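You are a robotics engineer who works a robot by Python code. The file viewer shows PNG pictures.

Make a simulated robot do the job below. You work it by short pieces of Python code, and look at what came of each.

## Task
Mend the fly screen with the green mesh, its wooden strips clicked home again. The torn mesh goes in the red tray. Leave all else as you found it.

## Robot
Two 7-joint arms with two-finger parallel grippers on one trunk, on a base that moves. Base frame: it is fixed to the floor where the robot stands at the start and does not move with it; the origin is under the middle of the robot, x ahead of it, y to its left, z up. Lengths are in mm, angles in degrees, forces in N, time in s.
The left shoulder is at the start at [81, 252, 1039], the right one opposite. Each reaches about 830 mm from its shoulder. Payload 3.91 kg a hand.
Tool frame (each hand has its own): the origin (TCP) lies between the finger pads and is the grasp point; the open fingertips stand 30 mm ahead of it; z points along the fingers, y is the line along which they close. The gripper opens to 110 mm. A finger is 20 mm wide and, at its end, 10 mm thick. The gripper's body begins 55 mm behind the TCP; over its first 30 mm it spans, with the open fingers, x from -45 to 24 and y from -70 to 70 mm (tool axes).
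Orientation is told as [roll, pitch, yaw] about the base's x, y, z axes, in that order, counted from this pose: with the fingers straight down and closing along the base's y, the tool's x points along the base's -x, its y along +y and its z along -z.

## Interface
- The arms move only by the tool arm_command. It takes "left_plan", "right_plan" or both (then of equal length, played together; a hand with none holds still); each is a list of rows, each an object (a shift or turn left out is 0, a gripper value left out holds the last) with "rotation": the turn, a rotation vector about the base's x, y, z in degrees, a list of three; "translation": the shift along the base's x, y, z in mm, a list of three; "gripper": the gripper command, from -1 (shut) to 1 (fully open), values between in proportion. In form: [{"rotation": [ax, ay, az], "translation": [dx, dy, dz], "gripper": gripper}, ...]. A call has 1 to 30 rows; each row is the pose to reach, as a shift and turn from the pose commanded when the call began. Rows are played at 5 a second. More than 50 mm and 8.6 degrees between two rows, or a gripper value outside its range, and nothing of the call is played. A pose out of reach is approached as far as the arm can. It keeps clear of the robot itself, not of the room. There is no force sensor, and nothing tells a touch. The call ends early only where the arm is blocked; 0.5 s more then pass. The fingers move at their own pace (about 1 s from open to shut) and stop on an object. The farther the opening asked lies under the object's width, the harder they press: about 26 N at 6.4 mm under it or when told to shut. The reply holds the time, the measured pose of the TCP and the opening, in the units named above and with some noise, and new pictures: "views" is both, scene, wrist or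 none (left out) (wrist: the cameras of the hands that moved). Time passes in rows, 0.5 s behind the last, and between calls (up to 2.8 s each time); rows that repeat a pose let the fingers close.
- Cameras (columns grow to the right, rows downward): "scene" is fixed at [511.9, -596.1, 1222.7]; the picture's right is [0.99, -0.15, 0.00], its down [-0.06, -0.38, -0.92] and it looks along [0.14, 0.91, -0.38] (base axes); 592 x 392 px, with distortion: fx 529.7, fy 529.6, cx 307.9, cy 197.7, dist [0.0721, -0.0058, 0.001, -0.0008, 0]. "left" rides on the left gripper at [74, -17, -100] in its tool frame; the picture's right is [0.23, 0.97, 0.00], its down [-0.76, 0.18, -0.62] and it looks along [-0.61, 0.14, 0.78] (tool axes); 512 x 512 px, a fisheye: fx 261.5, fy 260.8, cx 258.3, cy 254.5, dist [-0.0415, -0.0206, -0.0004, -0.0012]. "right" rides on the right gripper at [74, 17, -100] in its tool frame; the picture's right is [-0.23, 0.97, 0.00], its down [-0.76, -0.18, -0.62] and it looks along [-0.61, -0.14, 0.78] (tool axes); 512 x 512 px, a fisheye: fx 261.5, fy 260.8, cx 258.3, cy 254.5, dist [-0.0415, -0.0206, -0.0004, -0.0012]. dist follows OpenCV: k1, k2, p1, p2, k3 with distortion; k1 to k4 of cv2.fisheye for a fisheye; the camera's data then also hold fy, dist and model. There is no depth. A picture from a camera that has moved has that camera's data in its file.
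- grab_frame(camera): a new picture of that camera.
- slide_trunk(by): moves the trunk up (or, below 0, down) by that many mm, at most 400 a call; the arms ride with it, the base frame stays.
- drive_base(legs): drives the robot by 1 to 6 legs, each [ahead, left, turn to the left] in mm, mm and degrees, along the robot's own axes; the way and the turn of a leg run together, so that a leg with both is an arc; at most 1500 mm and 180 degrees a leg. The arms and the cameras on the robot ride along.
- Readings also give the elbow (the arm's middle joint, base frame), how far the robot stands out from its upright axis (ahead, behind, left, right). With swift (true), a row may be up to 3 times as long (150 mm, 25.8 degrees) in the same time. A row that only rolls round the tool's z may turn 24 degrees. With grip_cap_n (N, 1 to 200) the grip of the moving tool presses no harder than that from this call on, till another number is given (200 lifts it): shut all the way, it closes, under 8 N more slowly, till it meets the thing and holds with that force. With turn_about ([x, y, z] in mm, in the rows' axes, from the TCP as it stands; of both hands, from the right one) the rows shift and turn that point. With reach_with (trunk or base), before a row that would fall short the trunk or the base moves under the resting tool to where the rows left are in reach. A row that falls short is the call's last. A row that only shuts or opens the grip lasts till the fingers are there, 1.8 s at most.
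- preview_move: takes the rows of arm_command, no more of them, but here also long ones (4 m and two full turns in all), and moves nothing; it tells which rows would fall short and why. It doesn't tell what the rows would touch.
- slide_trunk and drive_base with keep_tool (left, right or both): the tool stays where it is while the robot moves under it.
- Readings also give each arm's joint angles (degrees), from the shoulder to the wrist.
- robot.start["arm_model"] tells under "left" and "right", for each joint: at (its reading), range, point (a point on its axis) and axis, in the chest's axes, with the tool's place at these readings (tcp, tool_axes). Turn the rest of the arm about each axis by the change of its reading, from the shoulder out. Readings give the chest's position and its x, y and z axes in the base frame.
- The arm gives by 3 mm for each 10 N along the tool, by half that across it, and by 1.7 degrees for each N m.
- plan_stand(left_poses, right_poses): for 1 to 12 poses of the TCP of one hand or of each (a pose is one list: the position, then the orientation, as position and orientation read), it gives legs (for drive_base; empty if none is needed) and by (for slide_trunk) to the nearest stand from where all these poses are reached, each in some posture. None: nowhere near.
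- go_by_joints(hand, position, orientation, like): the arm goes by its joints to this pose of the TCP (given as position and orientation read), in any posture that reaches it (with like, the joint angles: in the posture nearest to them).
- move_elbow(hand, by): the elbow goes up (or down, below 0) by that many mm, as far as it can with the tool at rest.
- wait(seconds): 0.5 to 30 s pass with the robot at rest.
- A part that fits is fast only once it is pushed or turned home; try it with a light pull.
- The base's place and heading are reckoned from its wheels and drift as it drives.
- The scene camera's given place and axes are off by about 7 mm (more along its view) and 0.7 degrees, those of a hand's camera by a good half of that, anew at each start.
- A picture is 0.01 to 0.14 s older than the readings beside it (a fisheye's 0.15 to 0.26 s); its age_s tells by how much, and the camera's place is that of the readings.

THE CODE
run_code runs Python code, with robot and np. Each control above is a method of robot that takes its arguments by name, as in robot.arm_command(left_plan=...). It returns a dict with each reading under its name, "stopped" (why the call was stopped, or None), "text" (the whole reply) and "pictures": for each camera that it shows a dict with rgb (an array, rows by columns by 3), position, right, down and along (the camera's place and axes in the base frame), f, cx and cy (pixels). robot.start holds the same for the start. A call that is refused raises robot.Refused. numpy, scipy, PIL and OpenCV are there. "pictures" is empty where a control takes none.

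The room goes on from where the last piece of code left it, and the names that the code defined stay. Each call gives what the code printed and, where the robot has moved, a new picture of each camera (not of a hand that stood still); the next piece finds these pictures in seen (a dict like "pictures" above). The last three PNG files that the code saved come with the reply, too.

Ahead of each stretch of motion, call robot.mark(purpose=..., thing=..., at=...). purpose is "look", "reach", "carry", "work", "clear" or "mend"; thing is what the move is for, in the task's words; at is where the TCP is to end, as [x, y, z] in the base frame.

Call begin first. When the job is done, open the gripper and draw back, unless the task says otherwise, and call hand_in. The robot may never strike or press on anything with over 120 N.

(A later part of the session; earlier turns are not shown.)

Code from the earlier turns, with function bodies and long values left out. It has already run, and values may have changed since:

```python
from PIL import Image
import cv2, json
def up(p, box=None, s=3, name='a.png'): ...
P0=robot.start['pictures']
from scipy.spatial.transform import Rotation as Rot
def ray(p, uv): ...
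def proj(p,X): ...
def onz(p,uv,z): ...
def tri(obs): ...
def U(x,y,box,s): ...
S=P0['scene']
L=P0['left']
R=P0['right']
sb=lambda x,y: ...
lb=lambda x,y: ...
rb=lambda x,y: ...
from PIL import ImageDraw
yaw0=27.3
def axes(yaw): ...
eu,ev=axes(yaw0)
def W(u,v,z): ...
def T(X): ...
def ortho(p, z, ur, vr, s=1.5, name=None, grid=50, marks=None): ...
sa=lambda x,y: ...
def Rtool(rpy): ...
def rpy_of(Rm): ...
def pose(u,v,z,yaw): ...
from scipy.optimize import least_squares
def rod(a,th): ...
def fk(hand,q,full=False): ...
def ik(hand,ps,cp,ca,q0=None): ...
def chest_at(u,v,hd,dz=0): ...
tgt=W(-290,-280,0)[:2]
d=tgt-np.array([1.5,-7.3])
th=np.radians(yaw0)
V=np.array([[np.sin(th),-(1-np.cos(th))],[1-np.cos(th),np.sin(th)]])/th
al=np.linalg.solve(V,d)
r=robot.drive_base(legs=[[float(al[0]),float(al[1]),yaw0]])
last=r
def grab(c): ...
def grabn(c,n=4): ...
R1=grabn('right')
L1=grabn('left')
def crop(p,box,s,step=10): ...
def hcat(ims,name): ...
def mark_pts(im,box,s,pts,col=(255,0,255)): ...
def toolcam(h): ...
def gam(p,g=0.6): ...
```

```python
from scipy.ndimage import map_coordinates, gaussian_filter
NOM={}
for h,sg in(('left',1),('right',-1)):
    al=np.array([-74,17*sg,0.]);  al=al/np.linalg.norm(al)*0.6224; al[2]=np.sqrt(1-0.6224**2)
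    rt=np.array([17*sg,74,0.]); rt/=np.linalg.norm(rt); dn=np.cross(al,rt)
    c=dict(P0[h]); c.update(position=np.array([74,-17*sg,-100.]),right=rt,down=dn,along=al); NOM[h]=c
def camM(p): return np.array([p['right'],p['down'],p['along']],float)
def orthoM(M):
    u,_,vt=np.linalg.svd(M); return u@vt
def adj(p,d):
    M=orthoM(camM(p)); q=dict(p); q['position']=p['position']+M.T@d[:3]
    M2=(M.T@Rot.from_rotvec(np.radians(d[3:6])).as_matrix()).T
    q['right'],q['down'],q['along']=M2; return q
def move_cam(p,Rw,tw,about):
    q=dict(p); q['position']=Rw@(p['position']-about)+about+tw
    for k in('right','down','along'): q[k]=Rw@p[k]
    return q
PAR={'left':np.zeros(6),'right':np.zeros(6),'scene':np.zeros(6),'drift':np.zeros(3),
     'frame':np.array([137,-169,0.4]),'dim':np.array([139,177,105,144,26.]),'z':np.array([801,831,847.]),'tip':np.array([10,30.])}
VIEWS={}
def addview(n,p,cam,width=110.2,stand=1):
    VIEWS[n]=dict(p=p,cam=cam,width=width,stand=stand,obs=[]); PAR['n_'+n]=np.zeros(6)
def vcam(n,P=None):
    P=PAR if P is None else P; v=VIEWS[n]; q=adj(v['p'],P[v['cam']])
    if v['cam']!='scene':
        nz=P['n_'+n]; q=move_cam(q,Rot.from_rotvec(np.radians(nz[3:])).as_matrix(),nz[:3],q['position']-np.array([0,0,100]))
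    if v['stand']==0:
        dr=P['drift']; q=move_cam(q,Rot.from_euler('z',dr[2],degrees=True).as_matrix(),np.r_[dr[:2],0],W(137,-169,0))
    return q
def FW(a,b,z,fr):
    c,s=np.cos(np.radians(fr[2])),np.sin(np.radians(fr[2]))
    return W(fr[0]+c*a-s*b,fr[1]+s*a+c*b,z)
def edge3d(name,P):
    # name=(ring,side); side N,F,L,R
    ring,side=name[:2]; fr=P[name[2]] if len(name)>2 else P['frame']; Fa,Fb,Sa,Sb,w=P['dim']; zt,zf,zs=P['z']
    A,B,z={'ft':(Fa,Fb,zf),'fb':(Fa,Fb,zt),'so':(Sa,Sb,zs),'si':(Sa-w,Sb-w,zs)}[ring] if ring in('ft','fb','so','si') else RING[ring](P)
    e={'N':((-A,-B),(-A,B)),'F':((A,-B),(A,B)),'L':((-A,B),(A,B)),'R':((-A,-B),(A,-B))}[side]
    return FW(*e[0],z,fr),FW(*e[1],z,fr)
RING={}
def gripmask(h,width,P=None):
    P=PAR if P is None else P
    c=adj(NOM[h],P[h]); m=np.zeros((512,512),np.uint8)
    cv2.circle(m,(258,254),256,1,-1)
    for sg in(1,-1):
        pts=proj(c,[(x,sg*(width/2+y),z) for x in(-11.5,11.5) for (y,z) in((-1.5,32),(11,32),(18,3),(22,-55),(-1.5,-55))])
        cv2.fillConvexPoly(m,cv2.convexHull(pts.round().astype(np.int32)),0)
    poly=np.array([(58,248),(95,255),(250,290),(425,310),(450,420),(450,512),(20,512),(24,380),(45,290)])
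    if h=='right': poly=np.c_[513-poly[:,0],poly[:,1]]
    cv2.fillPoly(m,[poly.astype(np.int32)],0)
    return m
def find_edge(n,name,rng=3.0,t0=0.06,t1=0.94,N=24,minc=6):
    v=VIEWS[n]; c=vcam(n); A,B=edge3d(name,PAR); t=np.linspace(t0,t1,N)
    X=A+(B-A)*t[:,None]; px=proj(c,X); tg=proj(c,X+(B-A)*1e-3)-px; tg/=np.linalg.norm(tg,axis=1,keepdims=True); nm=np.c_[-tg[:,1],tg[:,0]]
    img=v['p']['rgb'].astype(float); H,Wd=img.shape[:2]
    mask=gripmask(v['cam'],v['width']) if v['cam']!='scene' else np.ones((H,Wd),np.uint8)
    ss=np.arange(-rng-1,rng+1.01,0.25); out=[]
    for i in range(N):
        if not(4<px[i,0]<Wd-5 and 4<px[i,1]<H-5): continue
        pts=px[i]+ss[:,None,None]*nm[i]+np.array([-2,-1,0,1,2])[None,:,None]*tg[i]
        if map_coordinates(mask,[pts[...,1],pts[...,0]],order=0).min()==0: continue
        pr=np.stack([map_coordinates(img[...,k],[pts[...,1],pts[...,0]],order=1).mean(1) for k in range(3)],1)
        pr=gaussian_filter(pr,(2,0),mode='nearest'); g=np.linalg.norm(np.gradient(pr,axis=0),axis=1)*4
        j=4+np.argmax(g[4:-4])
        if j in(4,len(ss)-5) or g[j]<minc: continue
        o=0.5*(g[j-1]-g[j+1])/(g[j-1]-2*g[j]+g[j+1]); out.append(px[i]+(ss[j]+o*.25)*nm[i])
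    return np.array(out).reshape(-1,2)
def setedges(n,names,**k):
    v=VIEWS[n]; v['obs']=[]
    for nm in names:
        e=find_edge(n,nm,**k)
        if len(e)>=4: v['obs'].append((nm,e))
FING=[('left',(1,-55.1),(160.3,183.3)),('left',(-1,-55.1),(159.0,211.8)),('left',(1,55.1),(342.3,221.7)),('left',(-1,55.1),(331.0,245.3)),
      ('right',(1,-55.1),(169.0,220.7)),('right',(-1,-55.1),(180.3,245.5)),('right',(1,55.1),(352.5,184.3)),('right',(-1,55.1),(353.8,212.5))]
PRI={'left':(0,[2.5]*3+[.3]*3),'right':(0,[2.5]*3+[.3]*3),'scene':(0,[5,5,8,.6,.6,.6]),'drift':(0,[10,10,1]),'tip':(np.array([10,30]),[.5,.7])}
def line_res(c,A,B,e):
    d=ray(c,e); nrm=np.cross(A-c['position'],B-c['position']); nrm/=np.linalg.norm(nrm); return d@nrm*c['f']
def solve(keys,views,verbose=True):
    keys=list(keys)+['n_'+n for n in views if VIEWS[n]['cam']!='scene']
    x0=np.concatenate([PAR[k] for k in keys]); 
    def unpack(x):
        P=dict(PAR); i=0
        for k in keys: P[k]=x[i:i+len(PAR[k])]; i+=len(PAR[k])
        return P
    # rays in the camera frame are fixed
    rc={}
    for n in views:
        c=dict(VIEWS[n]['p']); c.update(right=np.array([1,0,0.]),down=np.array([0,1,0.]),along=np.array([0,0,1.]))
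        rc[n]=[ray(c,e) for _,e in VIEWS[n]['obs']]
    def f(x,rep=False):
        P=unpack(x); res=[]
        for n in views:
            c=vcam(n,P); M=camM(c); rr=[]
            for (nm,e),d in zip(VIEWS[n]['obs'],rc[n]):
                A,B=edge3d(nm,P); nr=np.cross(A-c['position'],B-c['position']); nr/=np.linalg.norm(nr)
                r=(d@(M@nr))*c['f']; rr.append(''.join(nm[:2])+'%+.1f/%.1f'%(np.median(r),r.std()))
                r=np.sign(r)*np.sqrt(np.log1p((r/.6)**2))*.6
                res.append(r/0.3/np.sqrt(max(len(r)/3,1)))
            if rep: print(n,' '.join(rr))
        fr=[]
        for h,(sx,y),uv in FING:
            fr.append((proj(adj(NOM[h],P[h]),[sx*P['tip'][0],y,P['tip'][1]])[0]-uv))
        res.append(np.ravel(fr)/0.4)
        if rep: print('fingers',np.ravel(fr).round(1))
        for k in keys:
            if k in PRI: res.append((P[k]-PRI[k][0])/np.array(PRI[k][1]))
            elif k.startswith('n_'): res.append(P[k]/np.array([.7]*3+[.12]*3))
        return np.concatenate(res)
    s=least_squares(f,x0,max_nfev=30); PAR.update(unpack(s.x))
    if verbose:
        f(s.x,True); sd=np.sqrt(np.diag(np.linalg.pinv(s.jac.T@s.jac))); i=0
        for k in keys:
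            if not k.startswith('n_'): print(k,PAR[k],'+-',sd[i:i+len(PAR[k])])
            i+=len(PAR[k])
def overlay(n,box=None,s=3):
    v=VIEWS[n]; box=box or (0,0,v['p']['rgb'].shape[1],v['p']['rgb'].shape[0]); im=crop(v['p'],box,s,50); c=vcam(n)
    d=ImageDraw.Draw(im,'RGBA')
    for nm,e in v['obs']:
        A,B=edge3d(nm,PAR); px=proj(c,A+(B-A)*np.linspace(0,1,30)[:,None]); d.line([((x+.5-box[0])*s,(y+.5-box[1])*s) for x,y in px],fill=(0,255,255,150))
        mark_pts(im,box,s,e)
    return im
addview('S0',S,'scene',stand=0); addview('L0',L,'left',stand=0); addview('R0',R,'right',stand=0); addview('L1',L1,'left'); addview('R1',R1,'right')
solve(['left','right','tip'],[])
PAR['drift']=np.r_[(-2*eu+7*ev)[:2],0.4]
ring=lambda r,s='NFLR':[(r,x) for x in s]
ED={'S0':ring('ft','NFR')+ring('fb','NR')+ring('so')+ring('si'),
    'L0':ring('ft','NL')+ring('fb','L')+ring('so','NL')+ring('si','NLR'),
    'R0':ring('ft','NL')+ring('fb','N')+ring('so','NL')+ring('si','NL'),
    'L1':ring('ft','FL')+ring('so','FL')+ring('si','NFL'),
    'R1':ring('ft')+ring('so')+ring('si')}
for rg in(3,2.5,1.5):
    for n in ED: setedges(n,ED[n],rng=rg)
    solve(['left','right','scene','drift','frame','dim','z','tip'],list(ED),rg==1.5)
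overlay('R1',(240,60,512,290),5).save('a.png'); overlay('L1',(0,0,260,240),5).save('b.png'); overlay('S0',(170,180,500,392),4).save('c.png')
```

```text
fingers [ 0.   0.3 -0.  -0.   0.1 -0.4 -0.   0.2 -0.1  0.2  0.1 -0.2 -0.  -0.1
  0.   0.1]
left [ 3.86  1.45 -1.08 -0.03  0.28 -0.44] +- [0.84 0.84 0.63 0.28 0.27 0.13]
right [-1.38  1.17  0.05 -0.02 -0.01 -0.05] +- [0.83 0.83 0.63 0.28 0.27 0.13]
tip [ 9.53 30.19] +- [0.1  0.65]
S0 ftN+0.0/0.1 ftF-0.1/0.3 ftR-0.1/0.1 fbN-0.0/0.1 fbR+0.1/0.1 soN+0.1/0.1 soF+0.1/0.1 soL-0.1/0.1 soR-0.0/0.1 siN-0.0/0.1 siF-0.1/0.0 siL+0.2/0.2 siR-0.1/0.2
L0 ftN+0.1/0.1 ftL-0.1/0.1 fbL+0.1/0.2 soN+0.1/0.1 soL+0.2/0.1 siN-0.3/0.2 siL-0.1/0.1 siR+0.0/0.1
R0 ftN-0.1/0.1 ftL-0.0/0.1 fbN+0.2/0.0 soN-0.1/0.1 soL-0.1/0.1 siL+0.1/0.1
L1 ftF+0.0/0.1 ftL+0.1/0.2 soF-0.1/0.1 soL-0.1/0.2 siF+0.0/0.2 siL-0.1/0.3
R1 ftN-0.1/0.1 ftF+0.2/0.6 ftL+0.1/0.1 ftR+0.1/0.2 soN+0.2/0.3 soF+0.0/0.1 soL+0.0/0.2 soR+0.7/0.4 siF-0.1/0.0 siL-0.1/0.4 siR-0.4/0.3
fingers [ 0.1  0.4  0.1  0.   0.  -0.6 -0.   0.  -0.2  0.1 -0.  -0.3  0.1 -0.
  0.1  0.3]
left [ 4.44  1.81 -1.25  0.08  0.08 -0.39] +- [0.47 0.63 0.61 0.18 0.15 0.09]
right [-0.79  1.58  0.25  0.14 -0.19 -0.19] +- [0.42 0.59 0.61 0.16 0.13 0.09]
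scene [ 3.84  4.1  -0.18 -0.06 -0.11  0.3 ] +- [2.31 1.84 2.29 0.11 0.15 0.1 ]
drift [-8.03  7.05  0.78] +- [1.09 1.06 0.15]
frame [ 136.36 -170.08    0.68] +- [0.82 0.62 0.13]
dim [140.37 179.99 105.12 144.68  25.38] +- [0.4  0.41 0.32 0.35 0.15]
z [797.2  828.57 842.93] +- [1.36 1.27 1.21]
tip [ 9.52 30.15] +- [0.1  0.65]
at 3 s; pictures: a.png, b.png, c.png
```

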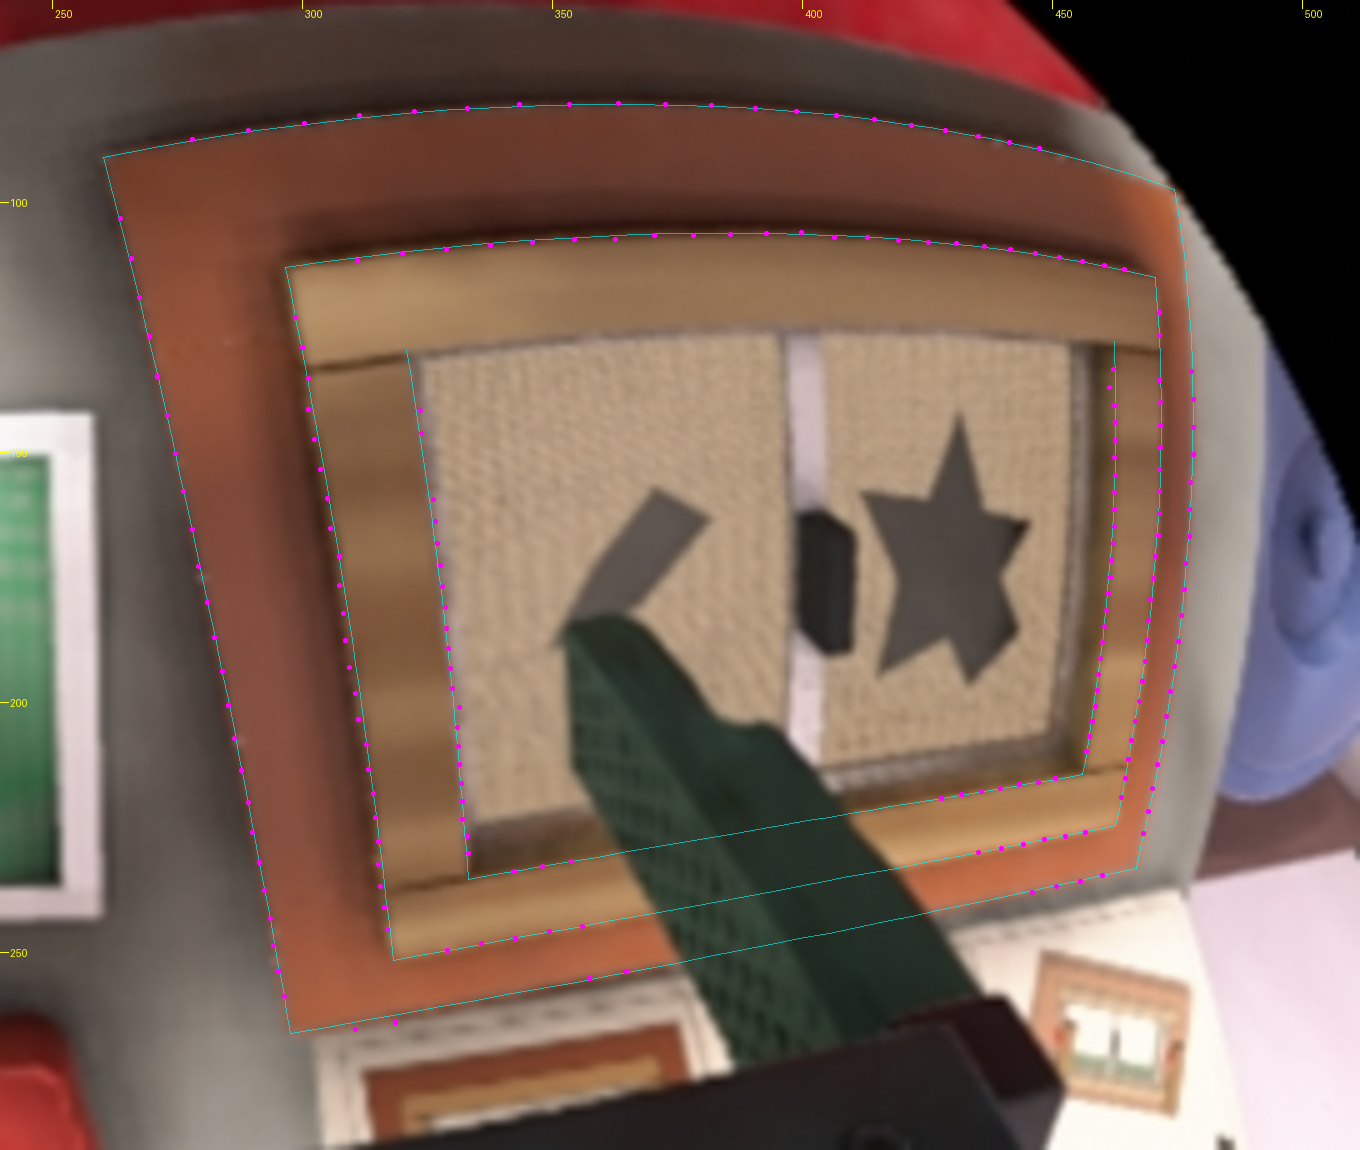

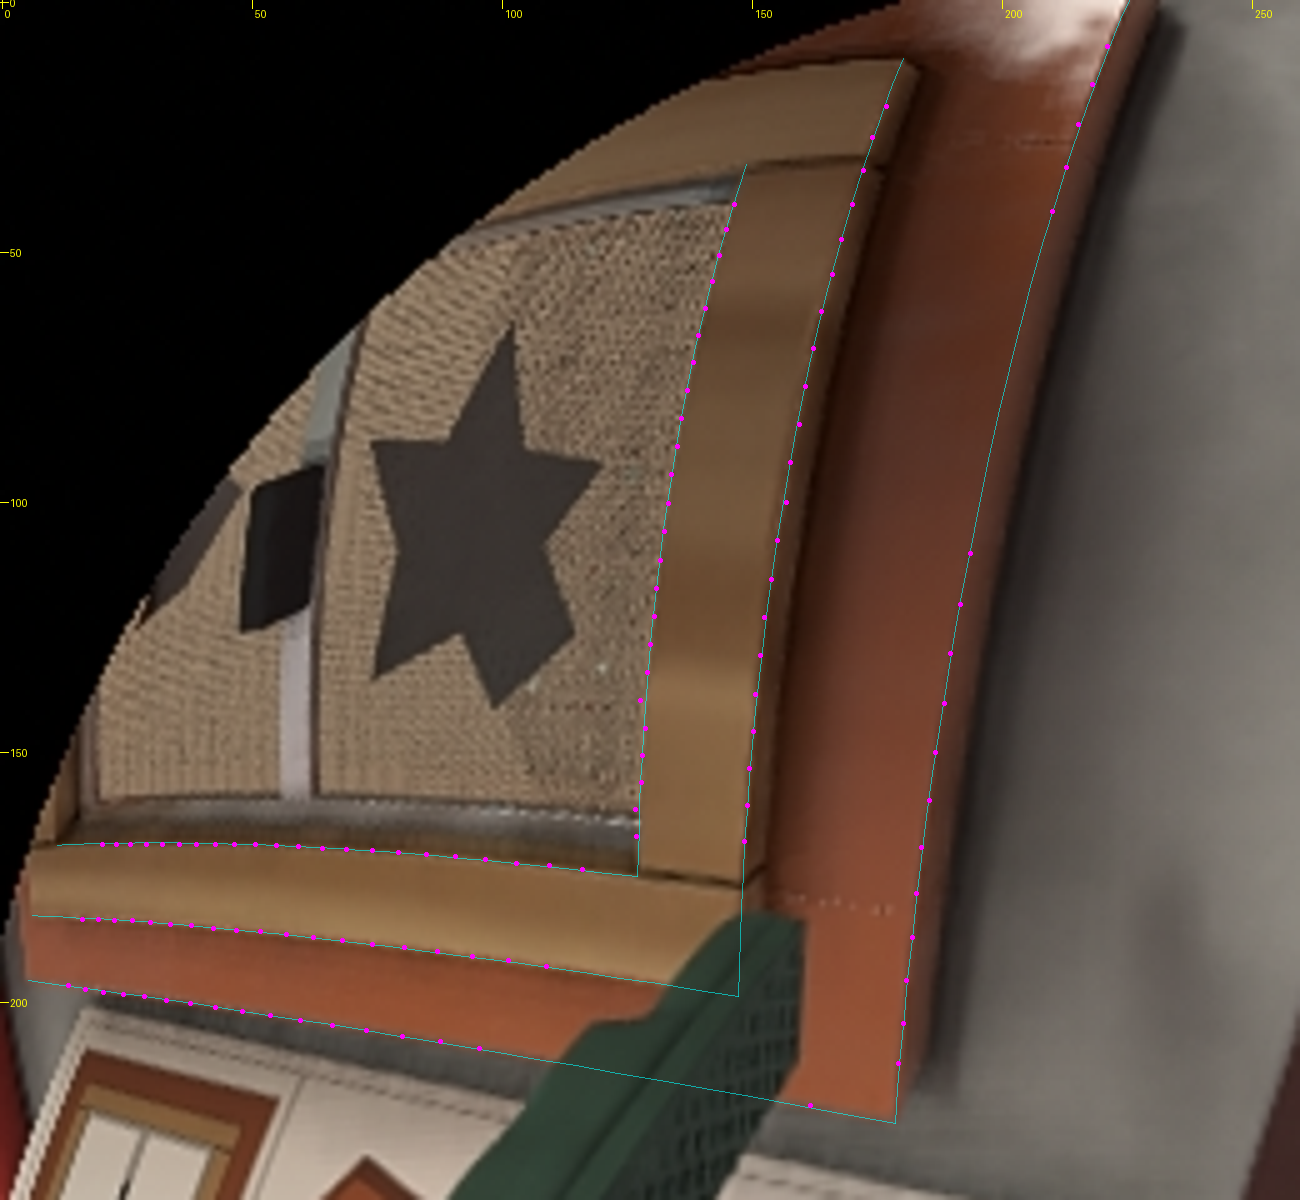

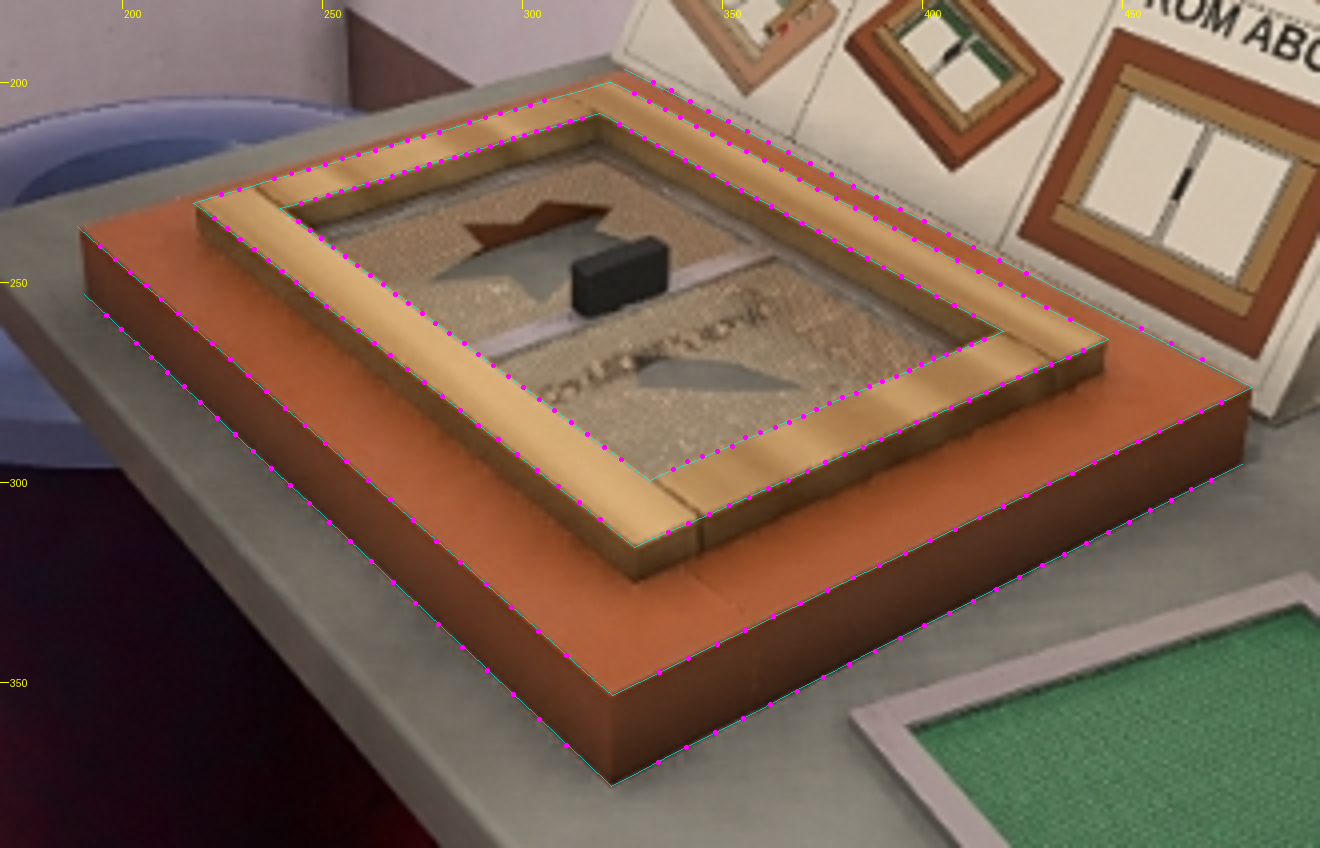

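```python
CMD={h:dict(p=np.array(last[h+'_position'],float),R=Rtool([0,0,28.0]),w=110.) for h in('left','right')}
LOG=[]
def fyaw(): return yaw0+PAR['frame'][2]
def FP(a,b,z): return FW(a,b,z,PAR['frame'])
def TF(X):
    t=T(X); fr=PAR['frame']; c,s=np.cos(np.radians(fr[2])),np.sin(np.radians(fr[2])); du=t[...,0]-fr[0]; dv=t[...,1]-fr[1]
    return np.stack([c*du+s*dv,-s*du+c*dv,t[...,2]],-1)
def dense(h,wps,rad=40):
    # wps: list of (pos, yaw or rpy or None, width or None[, speed cap mm/row on the way there])
    cur=CMD[h]; rv=np.zeros(3); pts=[np.r_[cur['p'],rv,cur['w'],0]]
    for wp in wps:
        p,o,w=wp[:3]; cap=wp[3] if len(wp)>3 else 42
        if o is not None:
            Rm=Rtool([0,0,o] if np.isscalar(o) else o); rv=Rot.from_matrix(Rm@cur['R'].T).as_rotvec(degrees=True)
        pts.append(np.r_[p,rv,pts[-1][6] if w is None else w,cap])
    pts[0][7]=pts[1][7]; out=[pts[0]]
    def seg(a,b,cap):
        for t in np.linspace(0,1,60)[1:]: x=a+(b-a)*t; x[7]=cap; out.append(x)
    a=pts[0]
    for i in range(1,len(pts)):
        b=pts[i]
        if i==len(pts)-1: seg(a,b,b[7]); break
        c=pts[i+1]; l1=np.linalg.norm(b[:3]-pts[i-1][:3]); l2=np.linalg.norm(c[:3]-b[:3])
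        f1=min(rad/max(l1,1e-6),.5); f2=min(rad/max(l2,1e-6),.5)
        b1=b+(pts[i-1]-b)*f1; b2=b+(c-b)*f2; seg(a,b1,b[7])
        for t in np.linspace(0,1,30)[1:]:
            x=(1-t)**2*b1+2*t*(1-t)*b+t*t*b2; x[7]=b[7]*(1-t)+c[7]*t; out.append(x)
        a=b2
    return np.array(out)
def timed(D,acc=16):
    dl=np.linalg.norm(np.diff(D[:,:3],axis=0),axis=1); da=np.linalg.norm(np.diff(D[:,3:6],axis=0),axis=1); dw=abs(np.diff(D[:,6]))
    ds=np.maximum.reduce([dl,da*42/7.6,dw*42/24.])+1e-9; v=D[:,7].copy(); v[0]=min(v[0],4); v[-1]=min(v[-1],3)
    for i in range(1,len(v)): v[i]=min(v[i],np.sqrt(v[i-1]**2+2*acc*ds[i-1]))
    for i in range(len(v)-2,-1,-1): v[i]=min(v[i],np.sqrt(v[i+1]**2+2*acc*ds[i]))
    return np.r_[0,np.cumsum(ds/((v[1:]+v[:-1])/2))]
def mkplans(left=None,right=None,rad=40,delay=None):
    DD={h:dense(h,w,rad) for h,w in(('left',left),('right',right)) if w}; tt={h:timed(D) for h,D in DD.items()}
    delay=delay or {}; N=int(np.ceil(max(t[-1]+delay.get(h,0) for h,t in tt.items()))); plans={}
    for h,D in DD.items():
        d0=delay.get(h,0); ts=np.clip((np.arange(1,N+1)-d0)/(N-d0),0,1)*tt[h][-1]; X=np.stack([np.interp(ts,tt[h],D[:,k]) for k in range(7)],1)
        plans[h+'_plan']=[dict(translation=(x[:3]-CMD[h]['p']).round(2).tolist(),rotation=x[3:6].round(3).tolist(),gripper=float(np.clip(x[6]/55-1,-1,1))) for x in X]
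    return plans
def play(plans,views='none',**k):
    global last
    r=robot.arm_command(views=views,**plans,**k); last=r
    for key,pl in plans.items():
        h=key[:-5]; e=pl[-1]; c=CMD[h]
        c['p']=c['p']+np.array(e.get('translation',[0,0,0])); c['R']=Rot.from_rotvec(e.get('rotation',[0,0,0]),degrees=True).as_matrix()@c['R']
        if 'gripper' in e: c['w']=(e['gripper']+1)*55
    report(r); return r
def report(r):
    print('t',r['clock'],'stopped',r['stopped'],'chest',r['chest position'])
    if 'short' in r['text'] or r['stopped']: print(r['text'])
    for h in('left','right'):
        c=CMD[h]; dp=np.array(r[h+'_position'])-c['p']; da=Rot.from_matrix(Rtool(r[h+'_orientation'])@c['R'].T).as_rotvec(degrees=True)
        LOG.append((r['clock'],h,c['p'].copy(),dp,da))
        print(' ',h,'cmd(frame)',TF(c['p']).round(1),'read-cmd',dp.round(1),'rot',da.round(1),'w',r[h+'_width'],'q',np.round(r[h+'_joint angles']).astype(int).tolist(),'elb',TF(r[h+'_elbow']).round())
def go(left=None,right=None,rad=40,delay=None,**k):
    pl=mkplans(left,right,rad,delay); return play(pl,**k)
def prev(left=None,right=None,rad=40):
    pl=mkplans(left,right,rad); print('rows',len(list(pl.values())[0])); r=robot.preview_move(**pl); print(r['text'])
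def mk(purpose,thing,at): robot.mark(purpose=purpose,thing=thing,at=[round(float(x),1) for x in at])
print(TF(CMD['left']['p']),TF(CMD['right']['p']))
wl=[(FP(0,132,935),fyaw(),60),(FP(0,132,893),None,52)]; wr=[(FP(0,-132,945),fyaw(),60),(FP(0,-132,893),None,52)]
prev(wl,wr)
```

```text
[ 42.61 249.   979.8 ] [ -77.94 -194.13 1053.5 ]
rows 7
every row is in reach
at 3 s; pictures: scene
```

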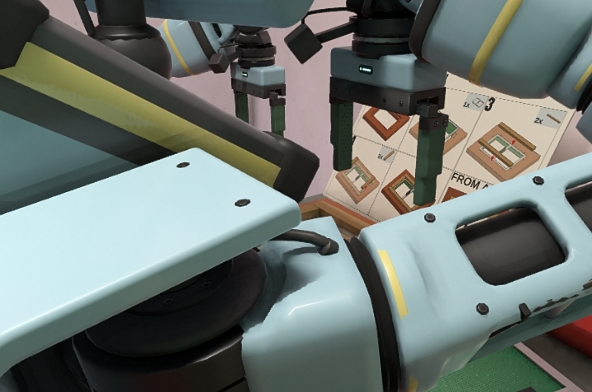

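```python
mk('reach','short wooden strips',FP(0,-132,893))
r=go(wl,wr)
def snap(n,h):
    p=grabn(h,3); addview(n,p,h,width=last[h+'_width']); return p
L2=snap('L2','left'); R2=snap('R2','right')
```

```text
t 5.0 stopped None chest [358.8, -148.7, 1052.0]
  left cmd(frame) [ -0. 132. 893.] read-cmd [ 0.2 -2.4 -1.1] rot [0.1 0.2 0.2] w 51.8 q [117, 53, -75, 125, 93, -101, 71] elb [-124.  404. 1024.]
  right cmd(frame) [  -0. -132.  893.] read-cmd [ 1.4 -0.6  0.8] rot [-0.  -0.1  0. ] w 51.6 q [127, 21, -87, 111, -85, 93, -90] elb [ -28. -442. 1062.]
at 5 s; pictures: scene, right, left
```

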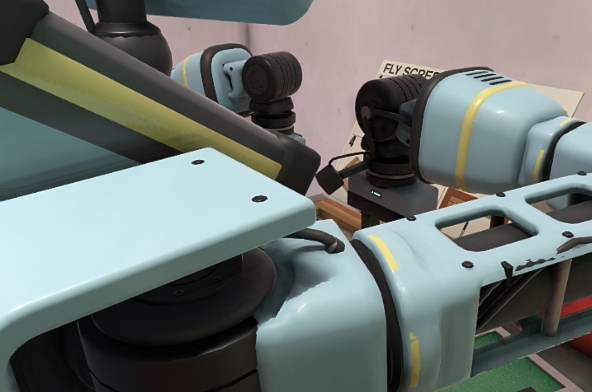

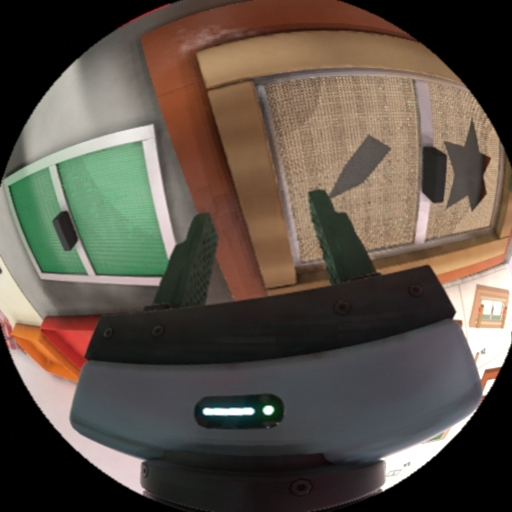

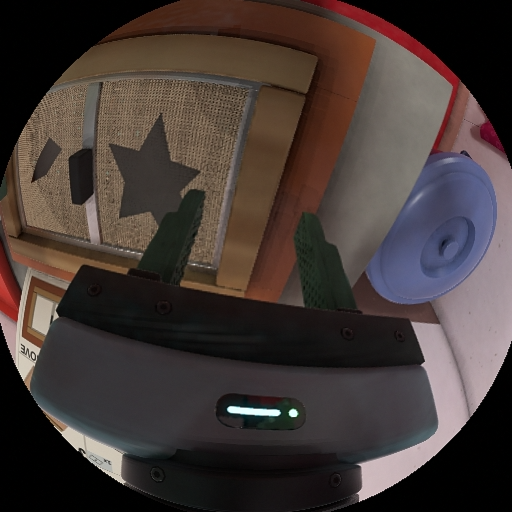

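```python
ED['L2']=ring('ft','L')+ring('so','NFL')+ring('si','NFLR'); ED['R2']=ring('ft','RF')+ring('so','NFR')+ring('si','NFLR')
for rg in(4,2.5,1.5):
    for n in('L2','R2'): setedges(n,ED[n],rng=rg,minc=3)
    solve(['left','right','scene','drift','frame','dim','z','tip'],list(ED),rg==1.5)
def toolpose(n):
    # the tool's pose that goes with the fitted camera of view n
    h=VIEWS[n]['cam']; c=vcam(n); k=adj(NOM[h],PAR[h]); Rm=camM(c).T@camM(k); return c['position']-Rm@k['position'],Rm
for n in('L2','R2','L1','R1'):
    p,Rm=toolpose(n); print(n,TF(p),rpy_of(Rm)-[0,0,fyaw()],PAR['n_'+n])
overlay('R2',(100,0,512,320),3).save('a.png'); overlay('L2',(0,0,420,320),3).save('b.png')
```

```text
S0 ftN+0.1/0.1 ftF-0.1/0.3 ftR-0.0/0.0 fbN-0.0/0.1 fbR+0.2/0.1 soN+0.1/0.1 soF+0.1/0.1 soL-0.0/0.1 soR-0.1/0.1 siN-0.2/0.1 siF-0.1/0.0 siL+0.1/0.2 siR-0.0/0.2
L0 ftN+0.2/0.1 ftL-0.1/0.1 fbL+0.1/0.2 soN+0.1/0.1 soL+0.3/0.1 siN-0.5/0.2 siL-0.3/0.1 siR+0.1/0.1
R0 ftN-0.0/0.1 ftL-0.1/0.1 fbN+0.2/0.0 soN-0.1/0.0 soL+0.0/0.1 siL+0.0/0.1
L1 ftF+0.2/0.3 ftL+0.1/0.2 soF-0.1/0.3 soL+0.1/0.2 siF+0.0/0.3 siL-0.3/0.4
R1 ftN-0.1/0.1 ftF+0.2/0.6 ftL+0.0/0.1 ftR+0.0/0.1 soN+0.2/0.3 soF-0.1/0.1 soL+0.1/0.2 soR+0.5/0.4 siF+0.0/0.0 siL-0.2/0.4 siR-0.3/0.3
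L2 ftL-0.0/0.1 soN-0.2/0.1 soF-0.3/0.4 soL-0.1/0.1 siN+0.3/0.3 siF+0.2/0.2 siL+0.2/0.3 siR-0.0/0.4
R2 ftR-0.1/0.1 soF-0.0/0.0 soR+0.2/0.1 siF+0.1/0.0 siL-0.2/0.3 siR-0.2/0.5
fingers [ 0.   0.4  0.1 -0.1  0.1 -0.5 -0.   0.1 -0.1  0.1  0.  -0.3  0.  -0.
  0.1  0.3]
left [ 5.01  1.31 -1.26 -0.11 -0.1  -0.5 ] +- [0.37 0.58 0.6  0.15 0.12 0.08]
right [-0.97  1.48  0.14  0.1  -0.13 -0.17] +- [0.35 0.55 0.6  0.14 0.11 0.08]
scene [ 3.5   3.27  0.03 -0.04 -0.1   0.34] +- [2.23 1.78 2.09 0.1  0.15 0.09]
drift [-6.56  6.88  0.69] +- [0.94 0.94 0.13]
frame [ 137.49 -170.72    0.53] +- [0.51 0.4  0.09]
dim [140.31 179.9  105.15 144.89  25.74] +- [0.33 0.36 0.26 0.29 0.1 ]
z [798.57 829.85 844.21] +- [1.04 0.96 0.94]
tip [ 9.53 30.15] +- [0.1  0.65]
L2 [ -4.05 131.22 892.32] [ 0.23 -0.03  0.45] [-0.59  0.27 -0.8  -0.03 -0.09  0.04]
R2 [   0.67 -131.77  892.58] [ 0.03 -0.11  0.08] [-0.66  0.1  -0.25 -0.06  0.02  0.15]
L1 [ 40.07 248.87 979.5 ] [-0.18 -0.15  0.42] [ 0.8  -0.41  0.96 -0.   -0.04 -0.1 ]
R1 [ -77.34 -194.69 1054.52] [-0.03 -0.11 -0.06] [ 0.48  0.01 -0.23  0.   -0.   -0.06]
at 5 s; pictures: a.png, b.png
```

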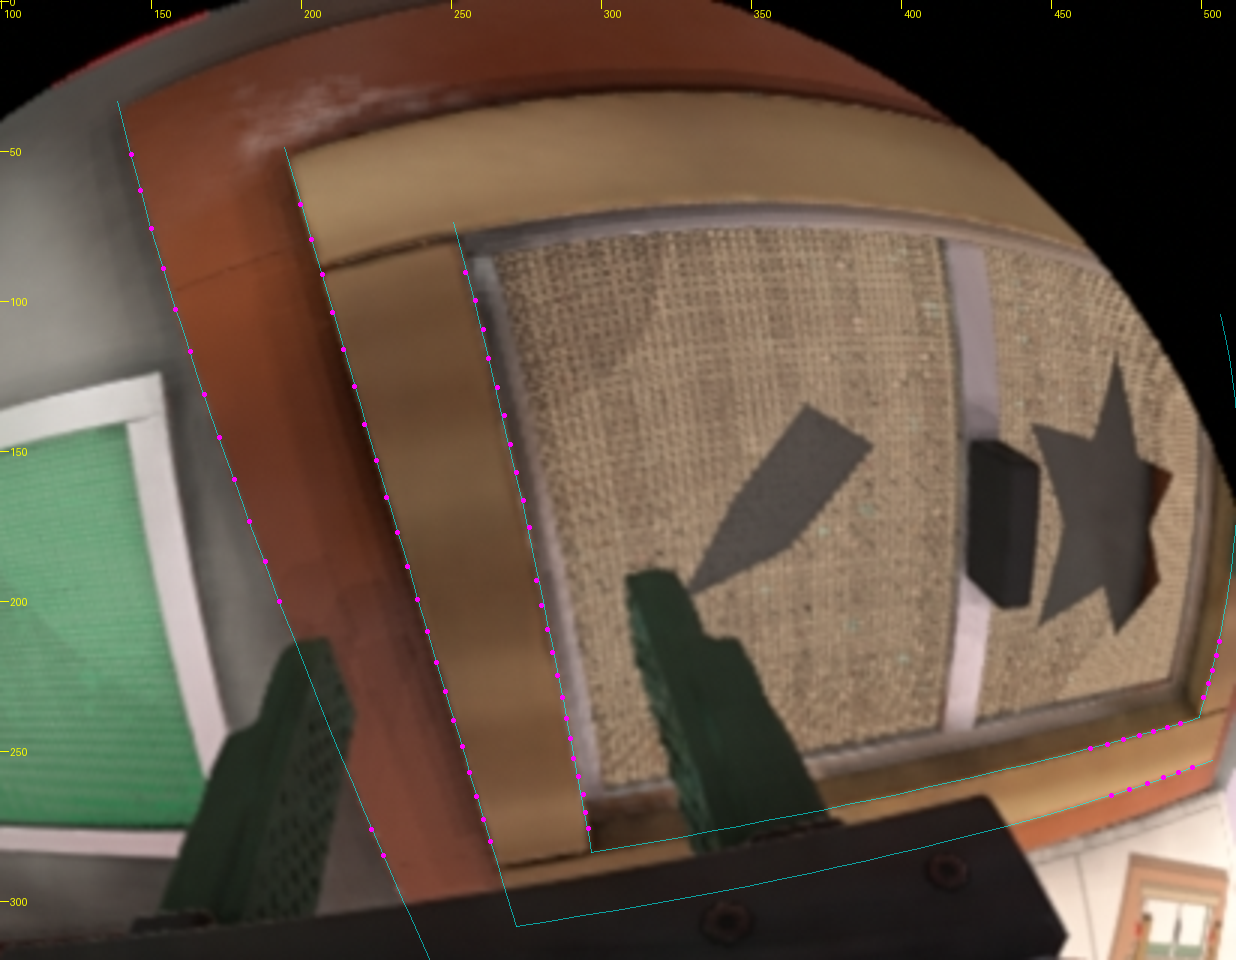

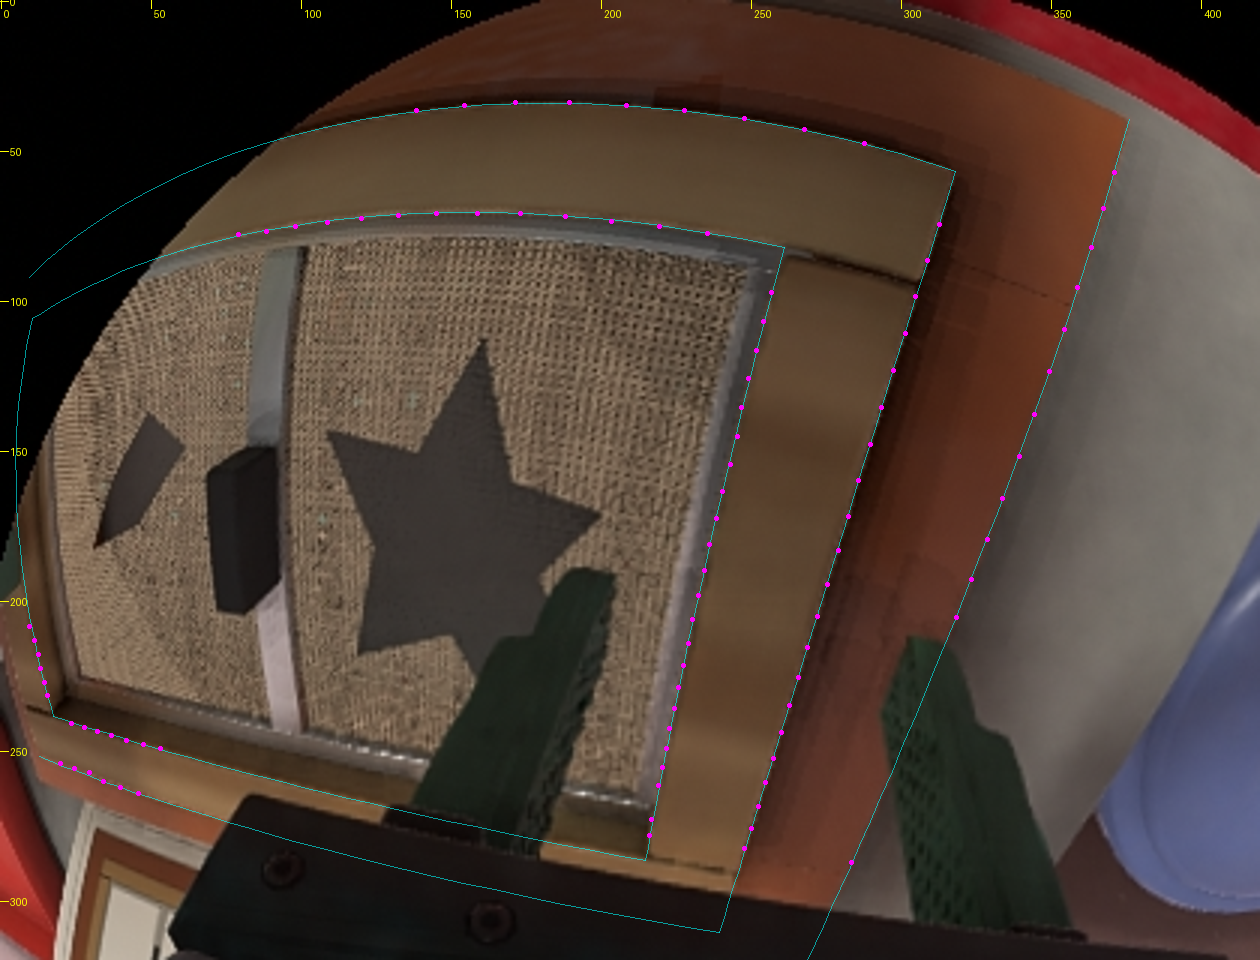

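```python
for nm in (('so','N'),('si','N')):
    e=find_edge('R2',nm,rng=6,minc=3); A,B=edge3d(nm,PAR); print(nm,line_res(vcam('R2'),A,B,e).round(1))
    VIEWS['R2']['obs'].append((nm,e))
ALL=['left','right','scene','drift','frame','dim','z','tip']
solve(ALL,list(ED),False)
for n in ED: setedges(n,ED[n],rng=2,minc=3)
solve(ALL,list(ED))
for n in('L2','R2','L1','R1'):
    p,Rm=toolpose(n); print(n,TF(p),rpy_of(Rm)-[0,0,fyaw()],PAR['n_'+n])
overlay('R2',(100,0,512,320),3).save('a.png')
```

```text
('so', 'N') [4.2 4.3 4.4 4.1 3.7 3.8 3.6 3.4]
('si', 'N') [4.6 4.5 4.5 4.2 4.5 4.1 4.2 4.  3.7]
S0 ftN+0.1/0.0 ftF-0.1/0.6 ftR-0.1/0.1 fbN-0.0/0.0 fbR+0.1/0.1 soN+0.1/0.1 soF+0.1/0.1 soL-0.0/0.6 soR-0.1/0.1 siN-0.3/0.1 siF+0.0/0.0 siL+0.1/0.2 siR+0.0/0.2
L0 ftN+0.3/0.1 ftL-0.2/0.1 fbL+0.1/0.2 soN+0.1/0.1 soL+0.2/0.1 siN-0.7/0.3 siR+0.0/0.1
R0 ftN-0.0/0.1 ftL-0.1/0.1 fbN+0.2/0.0 soN-0.1/0.0 soL+0.0/0.1 siL+0.0/0.1
L1 ftF+0.1/0.3 ftL+0.1/0.4 soF-0.1/0.2 soL+0.2/0.3 siF+0.1/0.3 siL-0.4/0.4
R1 ftN-0.3/0.2 ftF+0.2/0.6 ftL+0.1/0.1 ftR-0.1/0.2 soN-0.2/0.2 soF-0.1/0.1 soL+0.2/0.5 soR+0.4/0.4 siN+1.5/0.3 siF+0.1/0.0 siL-0.2/0.5 siR-0.3/0.3
L2 ftL-0.1/0.1 soN-0.1/0.1 soF-0.3/0.4 soL+0.0/0.2 siN+0.1/0.3 siF+0.4/0.2 siL+0.1/0.3 siR-0.2/0.4
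R2 ftR-0.1/0.2 soN-0.0/0.2 soF-0.1/0.0 soR+0.2/0.2 siN+0.3/0.1 siF-0.2/0.0 siL-0.7/0.3 siR+0.1/0.5
fingers [-0.   0.3 -0.  -0.1  0.2 -0.4  0.   0.2 -0.1  0.1  0.1 -0.3 -0.  -0.
  0.   0.3]
left [ 4.89  1.23 -1.16 -0.14 -0.06 -0.52] +- [0.37 0.58 0.6  0.15 0.12 0.08]
right [-1.07  1.34  0.    0.04 -0.1  -0.16] +- [0.34 0.55 0.6  0.13 0.11 0.08]
scene [ 4.97  3.18  0.18 -0.05 -0.18  0.39] +- [2.24 1.79 2.1  0.11 0.15 0.09]
drift [-6.21  7.2   0.78] +- [0.94 0.93 0.13]
frame [ 138.21 -170.69    0.63] +- [0.5  0.4  0.09]
dim [140.27 180.04 104.92 145.04  25.89] +- [0.34 0.36 0.25 0.29 0.1 ]
z [798.47 829.73 844.11] +- [1.04 0.96 0.94]
tip [ 9.53 30.14] +- [0.1  0.65]
L2 [ -3.81 131.24 892.33] [ 0.26 -0.02  0.35] [ 0.04  0.62 -0.78 -0.01 -0.06  0.04]
R2 [  -1.5  -131.84  893.1 ] [ 0.04 -0.13 -0.07] [-1.71 -0.46  0.24 -0.04  0.01  0.11]
L1 [ 39.71 248.97 979.59] [-0.19 -0.16  0.36] [ 0.66 -0.32  1.04 -0.01 -0.06 -0.06]
R1 [ -77.86 -194.68 1054.18] [-0.04 -0.09 -0.12] [ 1.05  0.11 -0.56 -0.01  0.   -0.01]
at 5 s; pictures: a.png
```

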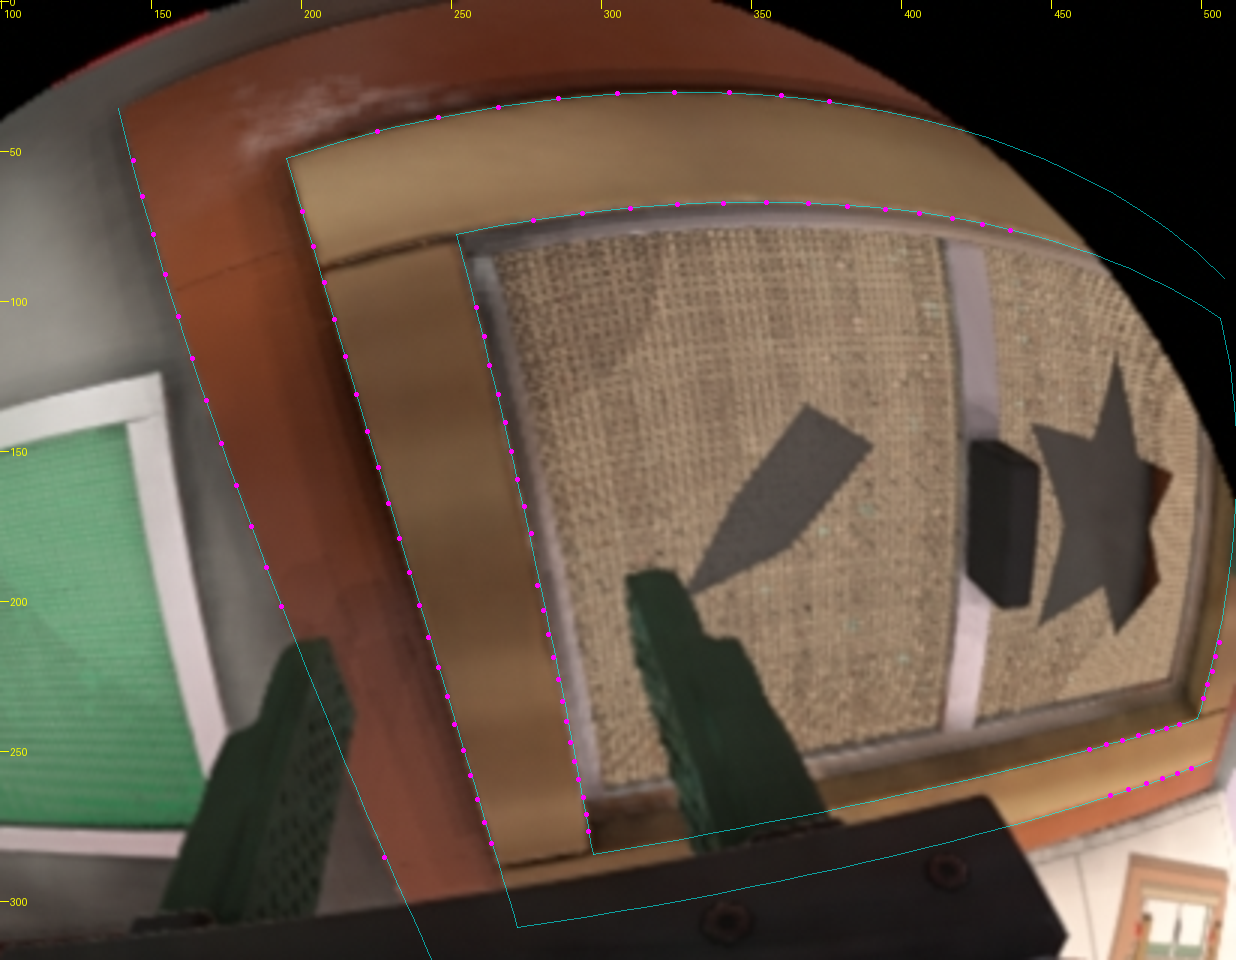

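```python
def sync(n):
    h=VIEWS[n]['cam']; p,Rm=toolpose(n); CMD[h]['p']=p; CMD[h]['R']=Rm
sync('L2'); sync('R2')
def addgrip(pl,widths):
    for key,rows in pl.items():
        e=dict(rows[-1]); h=key[:-5]
        if h in widths: e['gripper']=widths[h]/55-1
        rows.append(e)
    return pl
ZG=862.0
mk('reach','short wooden strips',FP(0,-132,ZG))
pl=mkplans([(FP(0,132,ZG),fyaw(),42,16)],[(FP(0,-132,ZG),fyaw(),42,16)])
r=play(addgrip(pl,{'left':0,'right':0}))
L3=snap('L3','left'); R3=snap('R3','right')
```

```text
t 6.5 stopped None chest [358.7, -148.7, 1052.0]
  left cmd(frame) [  0. 132. 862.] read-cmd [ 0.9  0.5 -0.3] rot [-0.2 -0.1 -0.2] w 25.1 q [114, 54, -76, 124, 88, -98, 70] elb [-133.  408. 1012.]
  right cmd(frame) [   0. -132.  862.] read-cmd [ 0.1 -0.8  0.1] rot [-0.2 -0.1  0.1] w 25.0 q [124, 21, -89, 111, -89, 91, -90] elb [ -30. -440. 1048.]
at 7 s; pictures: scene, right, left
```

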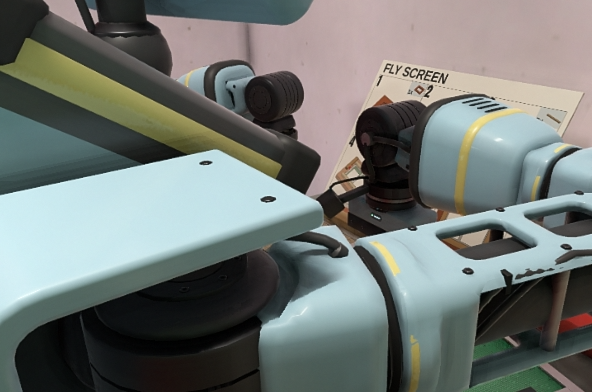

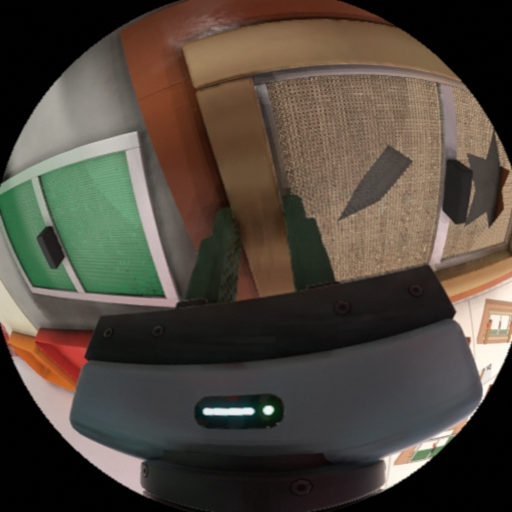

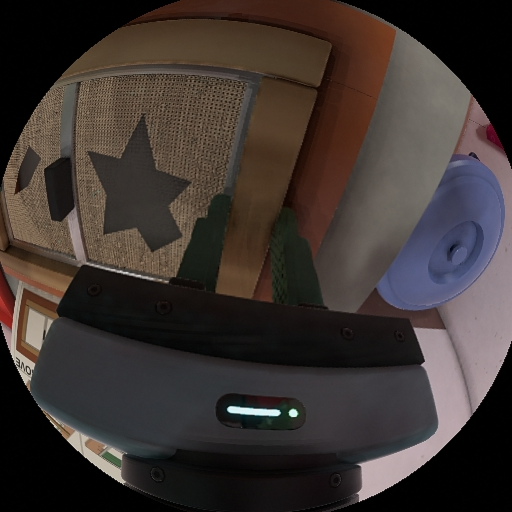

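```python
def fitview(n,edges,keys=(),rngs=(5,2.5,1.5),verbose=True,**k):
    ED[n]=edges
    for rg in rngs:
        setedges(n,edges,rng=rg,minc=3,**k); solve(list(keys),[n],verbose and rg==rngs[-1])
    p,Rm=toolpose(n); print(n,'tool in frame',TF(p),rpy_of(Rm)-[0,0,fyaw()],'noise',PAR['n_'+n])
fitview('L3',ring('ft','L')+ring('so','NL')+ring('si','NL')); fitview('R3',ring('ft','R')+ring('so','NR')+ring('si','NR'))
HOME={'SL':(CMD['left']['p'].copy(),CMD['left']['R'].copy()),'SR':(CMD['right']['p'].copy(),CMD['right']['R'].copy())}
mk('work','right short wooden strip',FP(0,-132,ZG+12))
r=go(right=[(FP(0,-132,ZG+12),None,None,4)])
L4=snap('L4','left'); R4=snap('R4','right')
hcat([crop(gam(R3,.7),(100,0,400,310),3,50),crop(gam(R4,.7),(100,0,400,310),3,50)],'a.png')
```

```text
L3 ftL+0.2/0.2 soN-0.4/0.2 soL+0.2/0.1 siN+0.3/0.1 siL-0.2/0.5
fingers [-0.   0.3 -0.  -0.1  0.2 -0.4  0.   0.2 -0.1  0.1  0.1 -0.3 -0.  -0.
  0.   0.3]
L3 tool in frame [  0.56 131.77 862.24] [-0.21 -0.12 -0.06] noise [-0.34  2.26  0.06  0.1   0.   -0.15]
R3 ftR-0.1/0.1 soN-0.1/0.2 soR+0.2/0.3 siN+0.1/0.1 siR-0.1/0.1
fingers [-0.   0.3 -0.  -0.1  0.2 -0.4  0.   0.2 -0.1  0.1  0.1 -0.3 -0.  -0.
  0.   0.3]
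R3 tool in frame [  -0.64 -132.54  861.67] [-0.22  0.01 -0.  ] noise [-0.41 -0.17 -0.68 -0.05  0.01  0.17]
t 7.6 stopped None chest [358.7, -148.9, 1052.0]
  left cmd(frame) [  0. 132. 862.] read-cmd [ 0.9  0.5 -0.3] rot [-0.2 -0.1 -0.2] w 25.1 q [114, 54, -76, 124, 88, -98, 69] elb [-133.  408. 1012.]
  right cmd(frame) [   0. -132.  874.] read-cmd [-0.5 -1.   0.9] rot [-0.2 -0.1  0.1] w 25.0 q [126, 21, -88, 111, -87, 92, -90] elb [ -30. -441. 1052.]
at 8 s; pictures: scene, right, a.png
```

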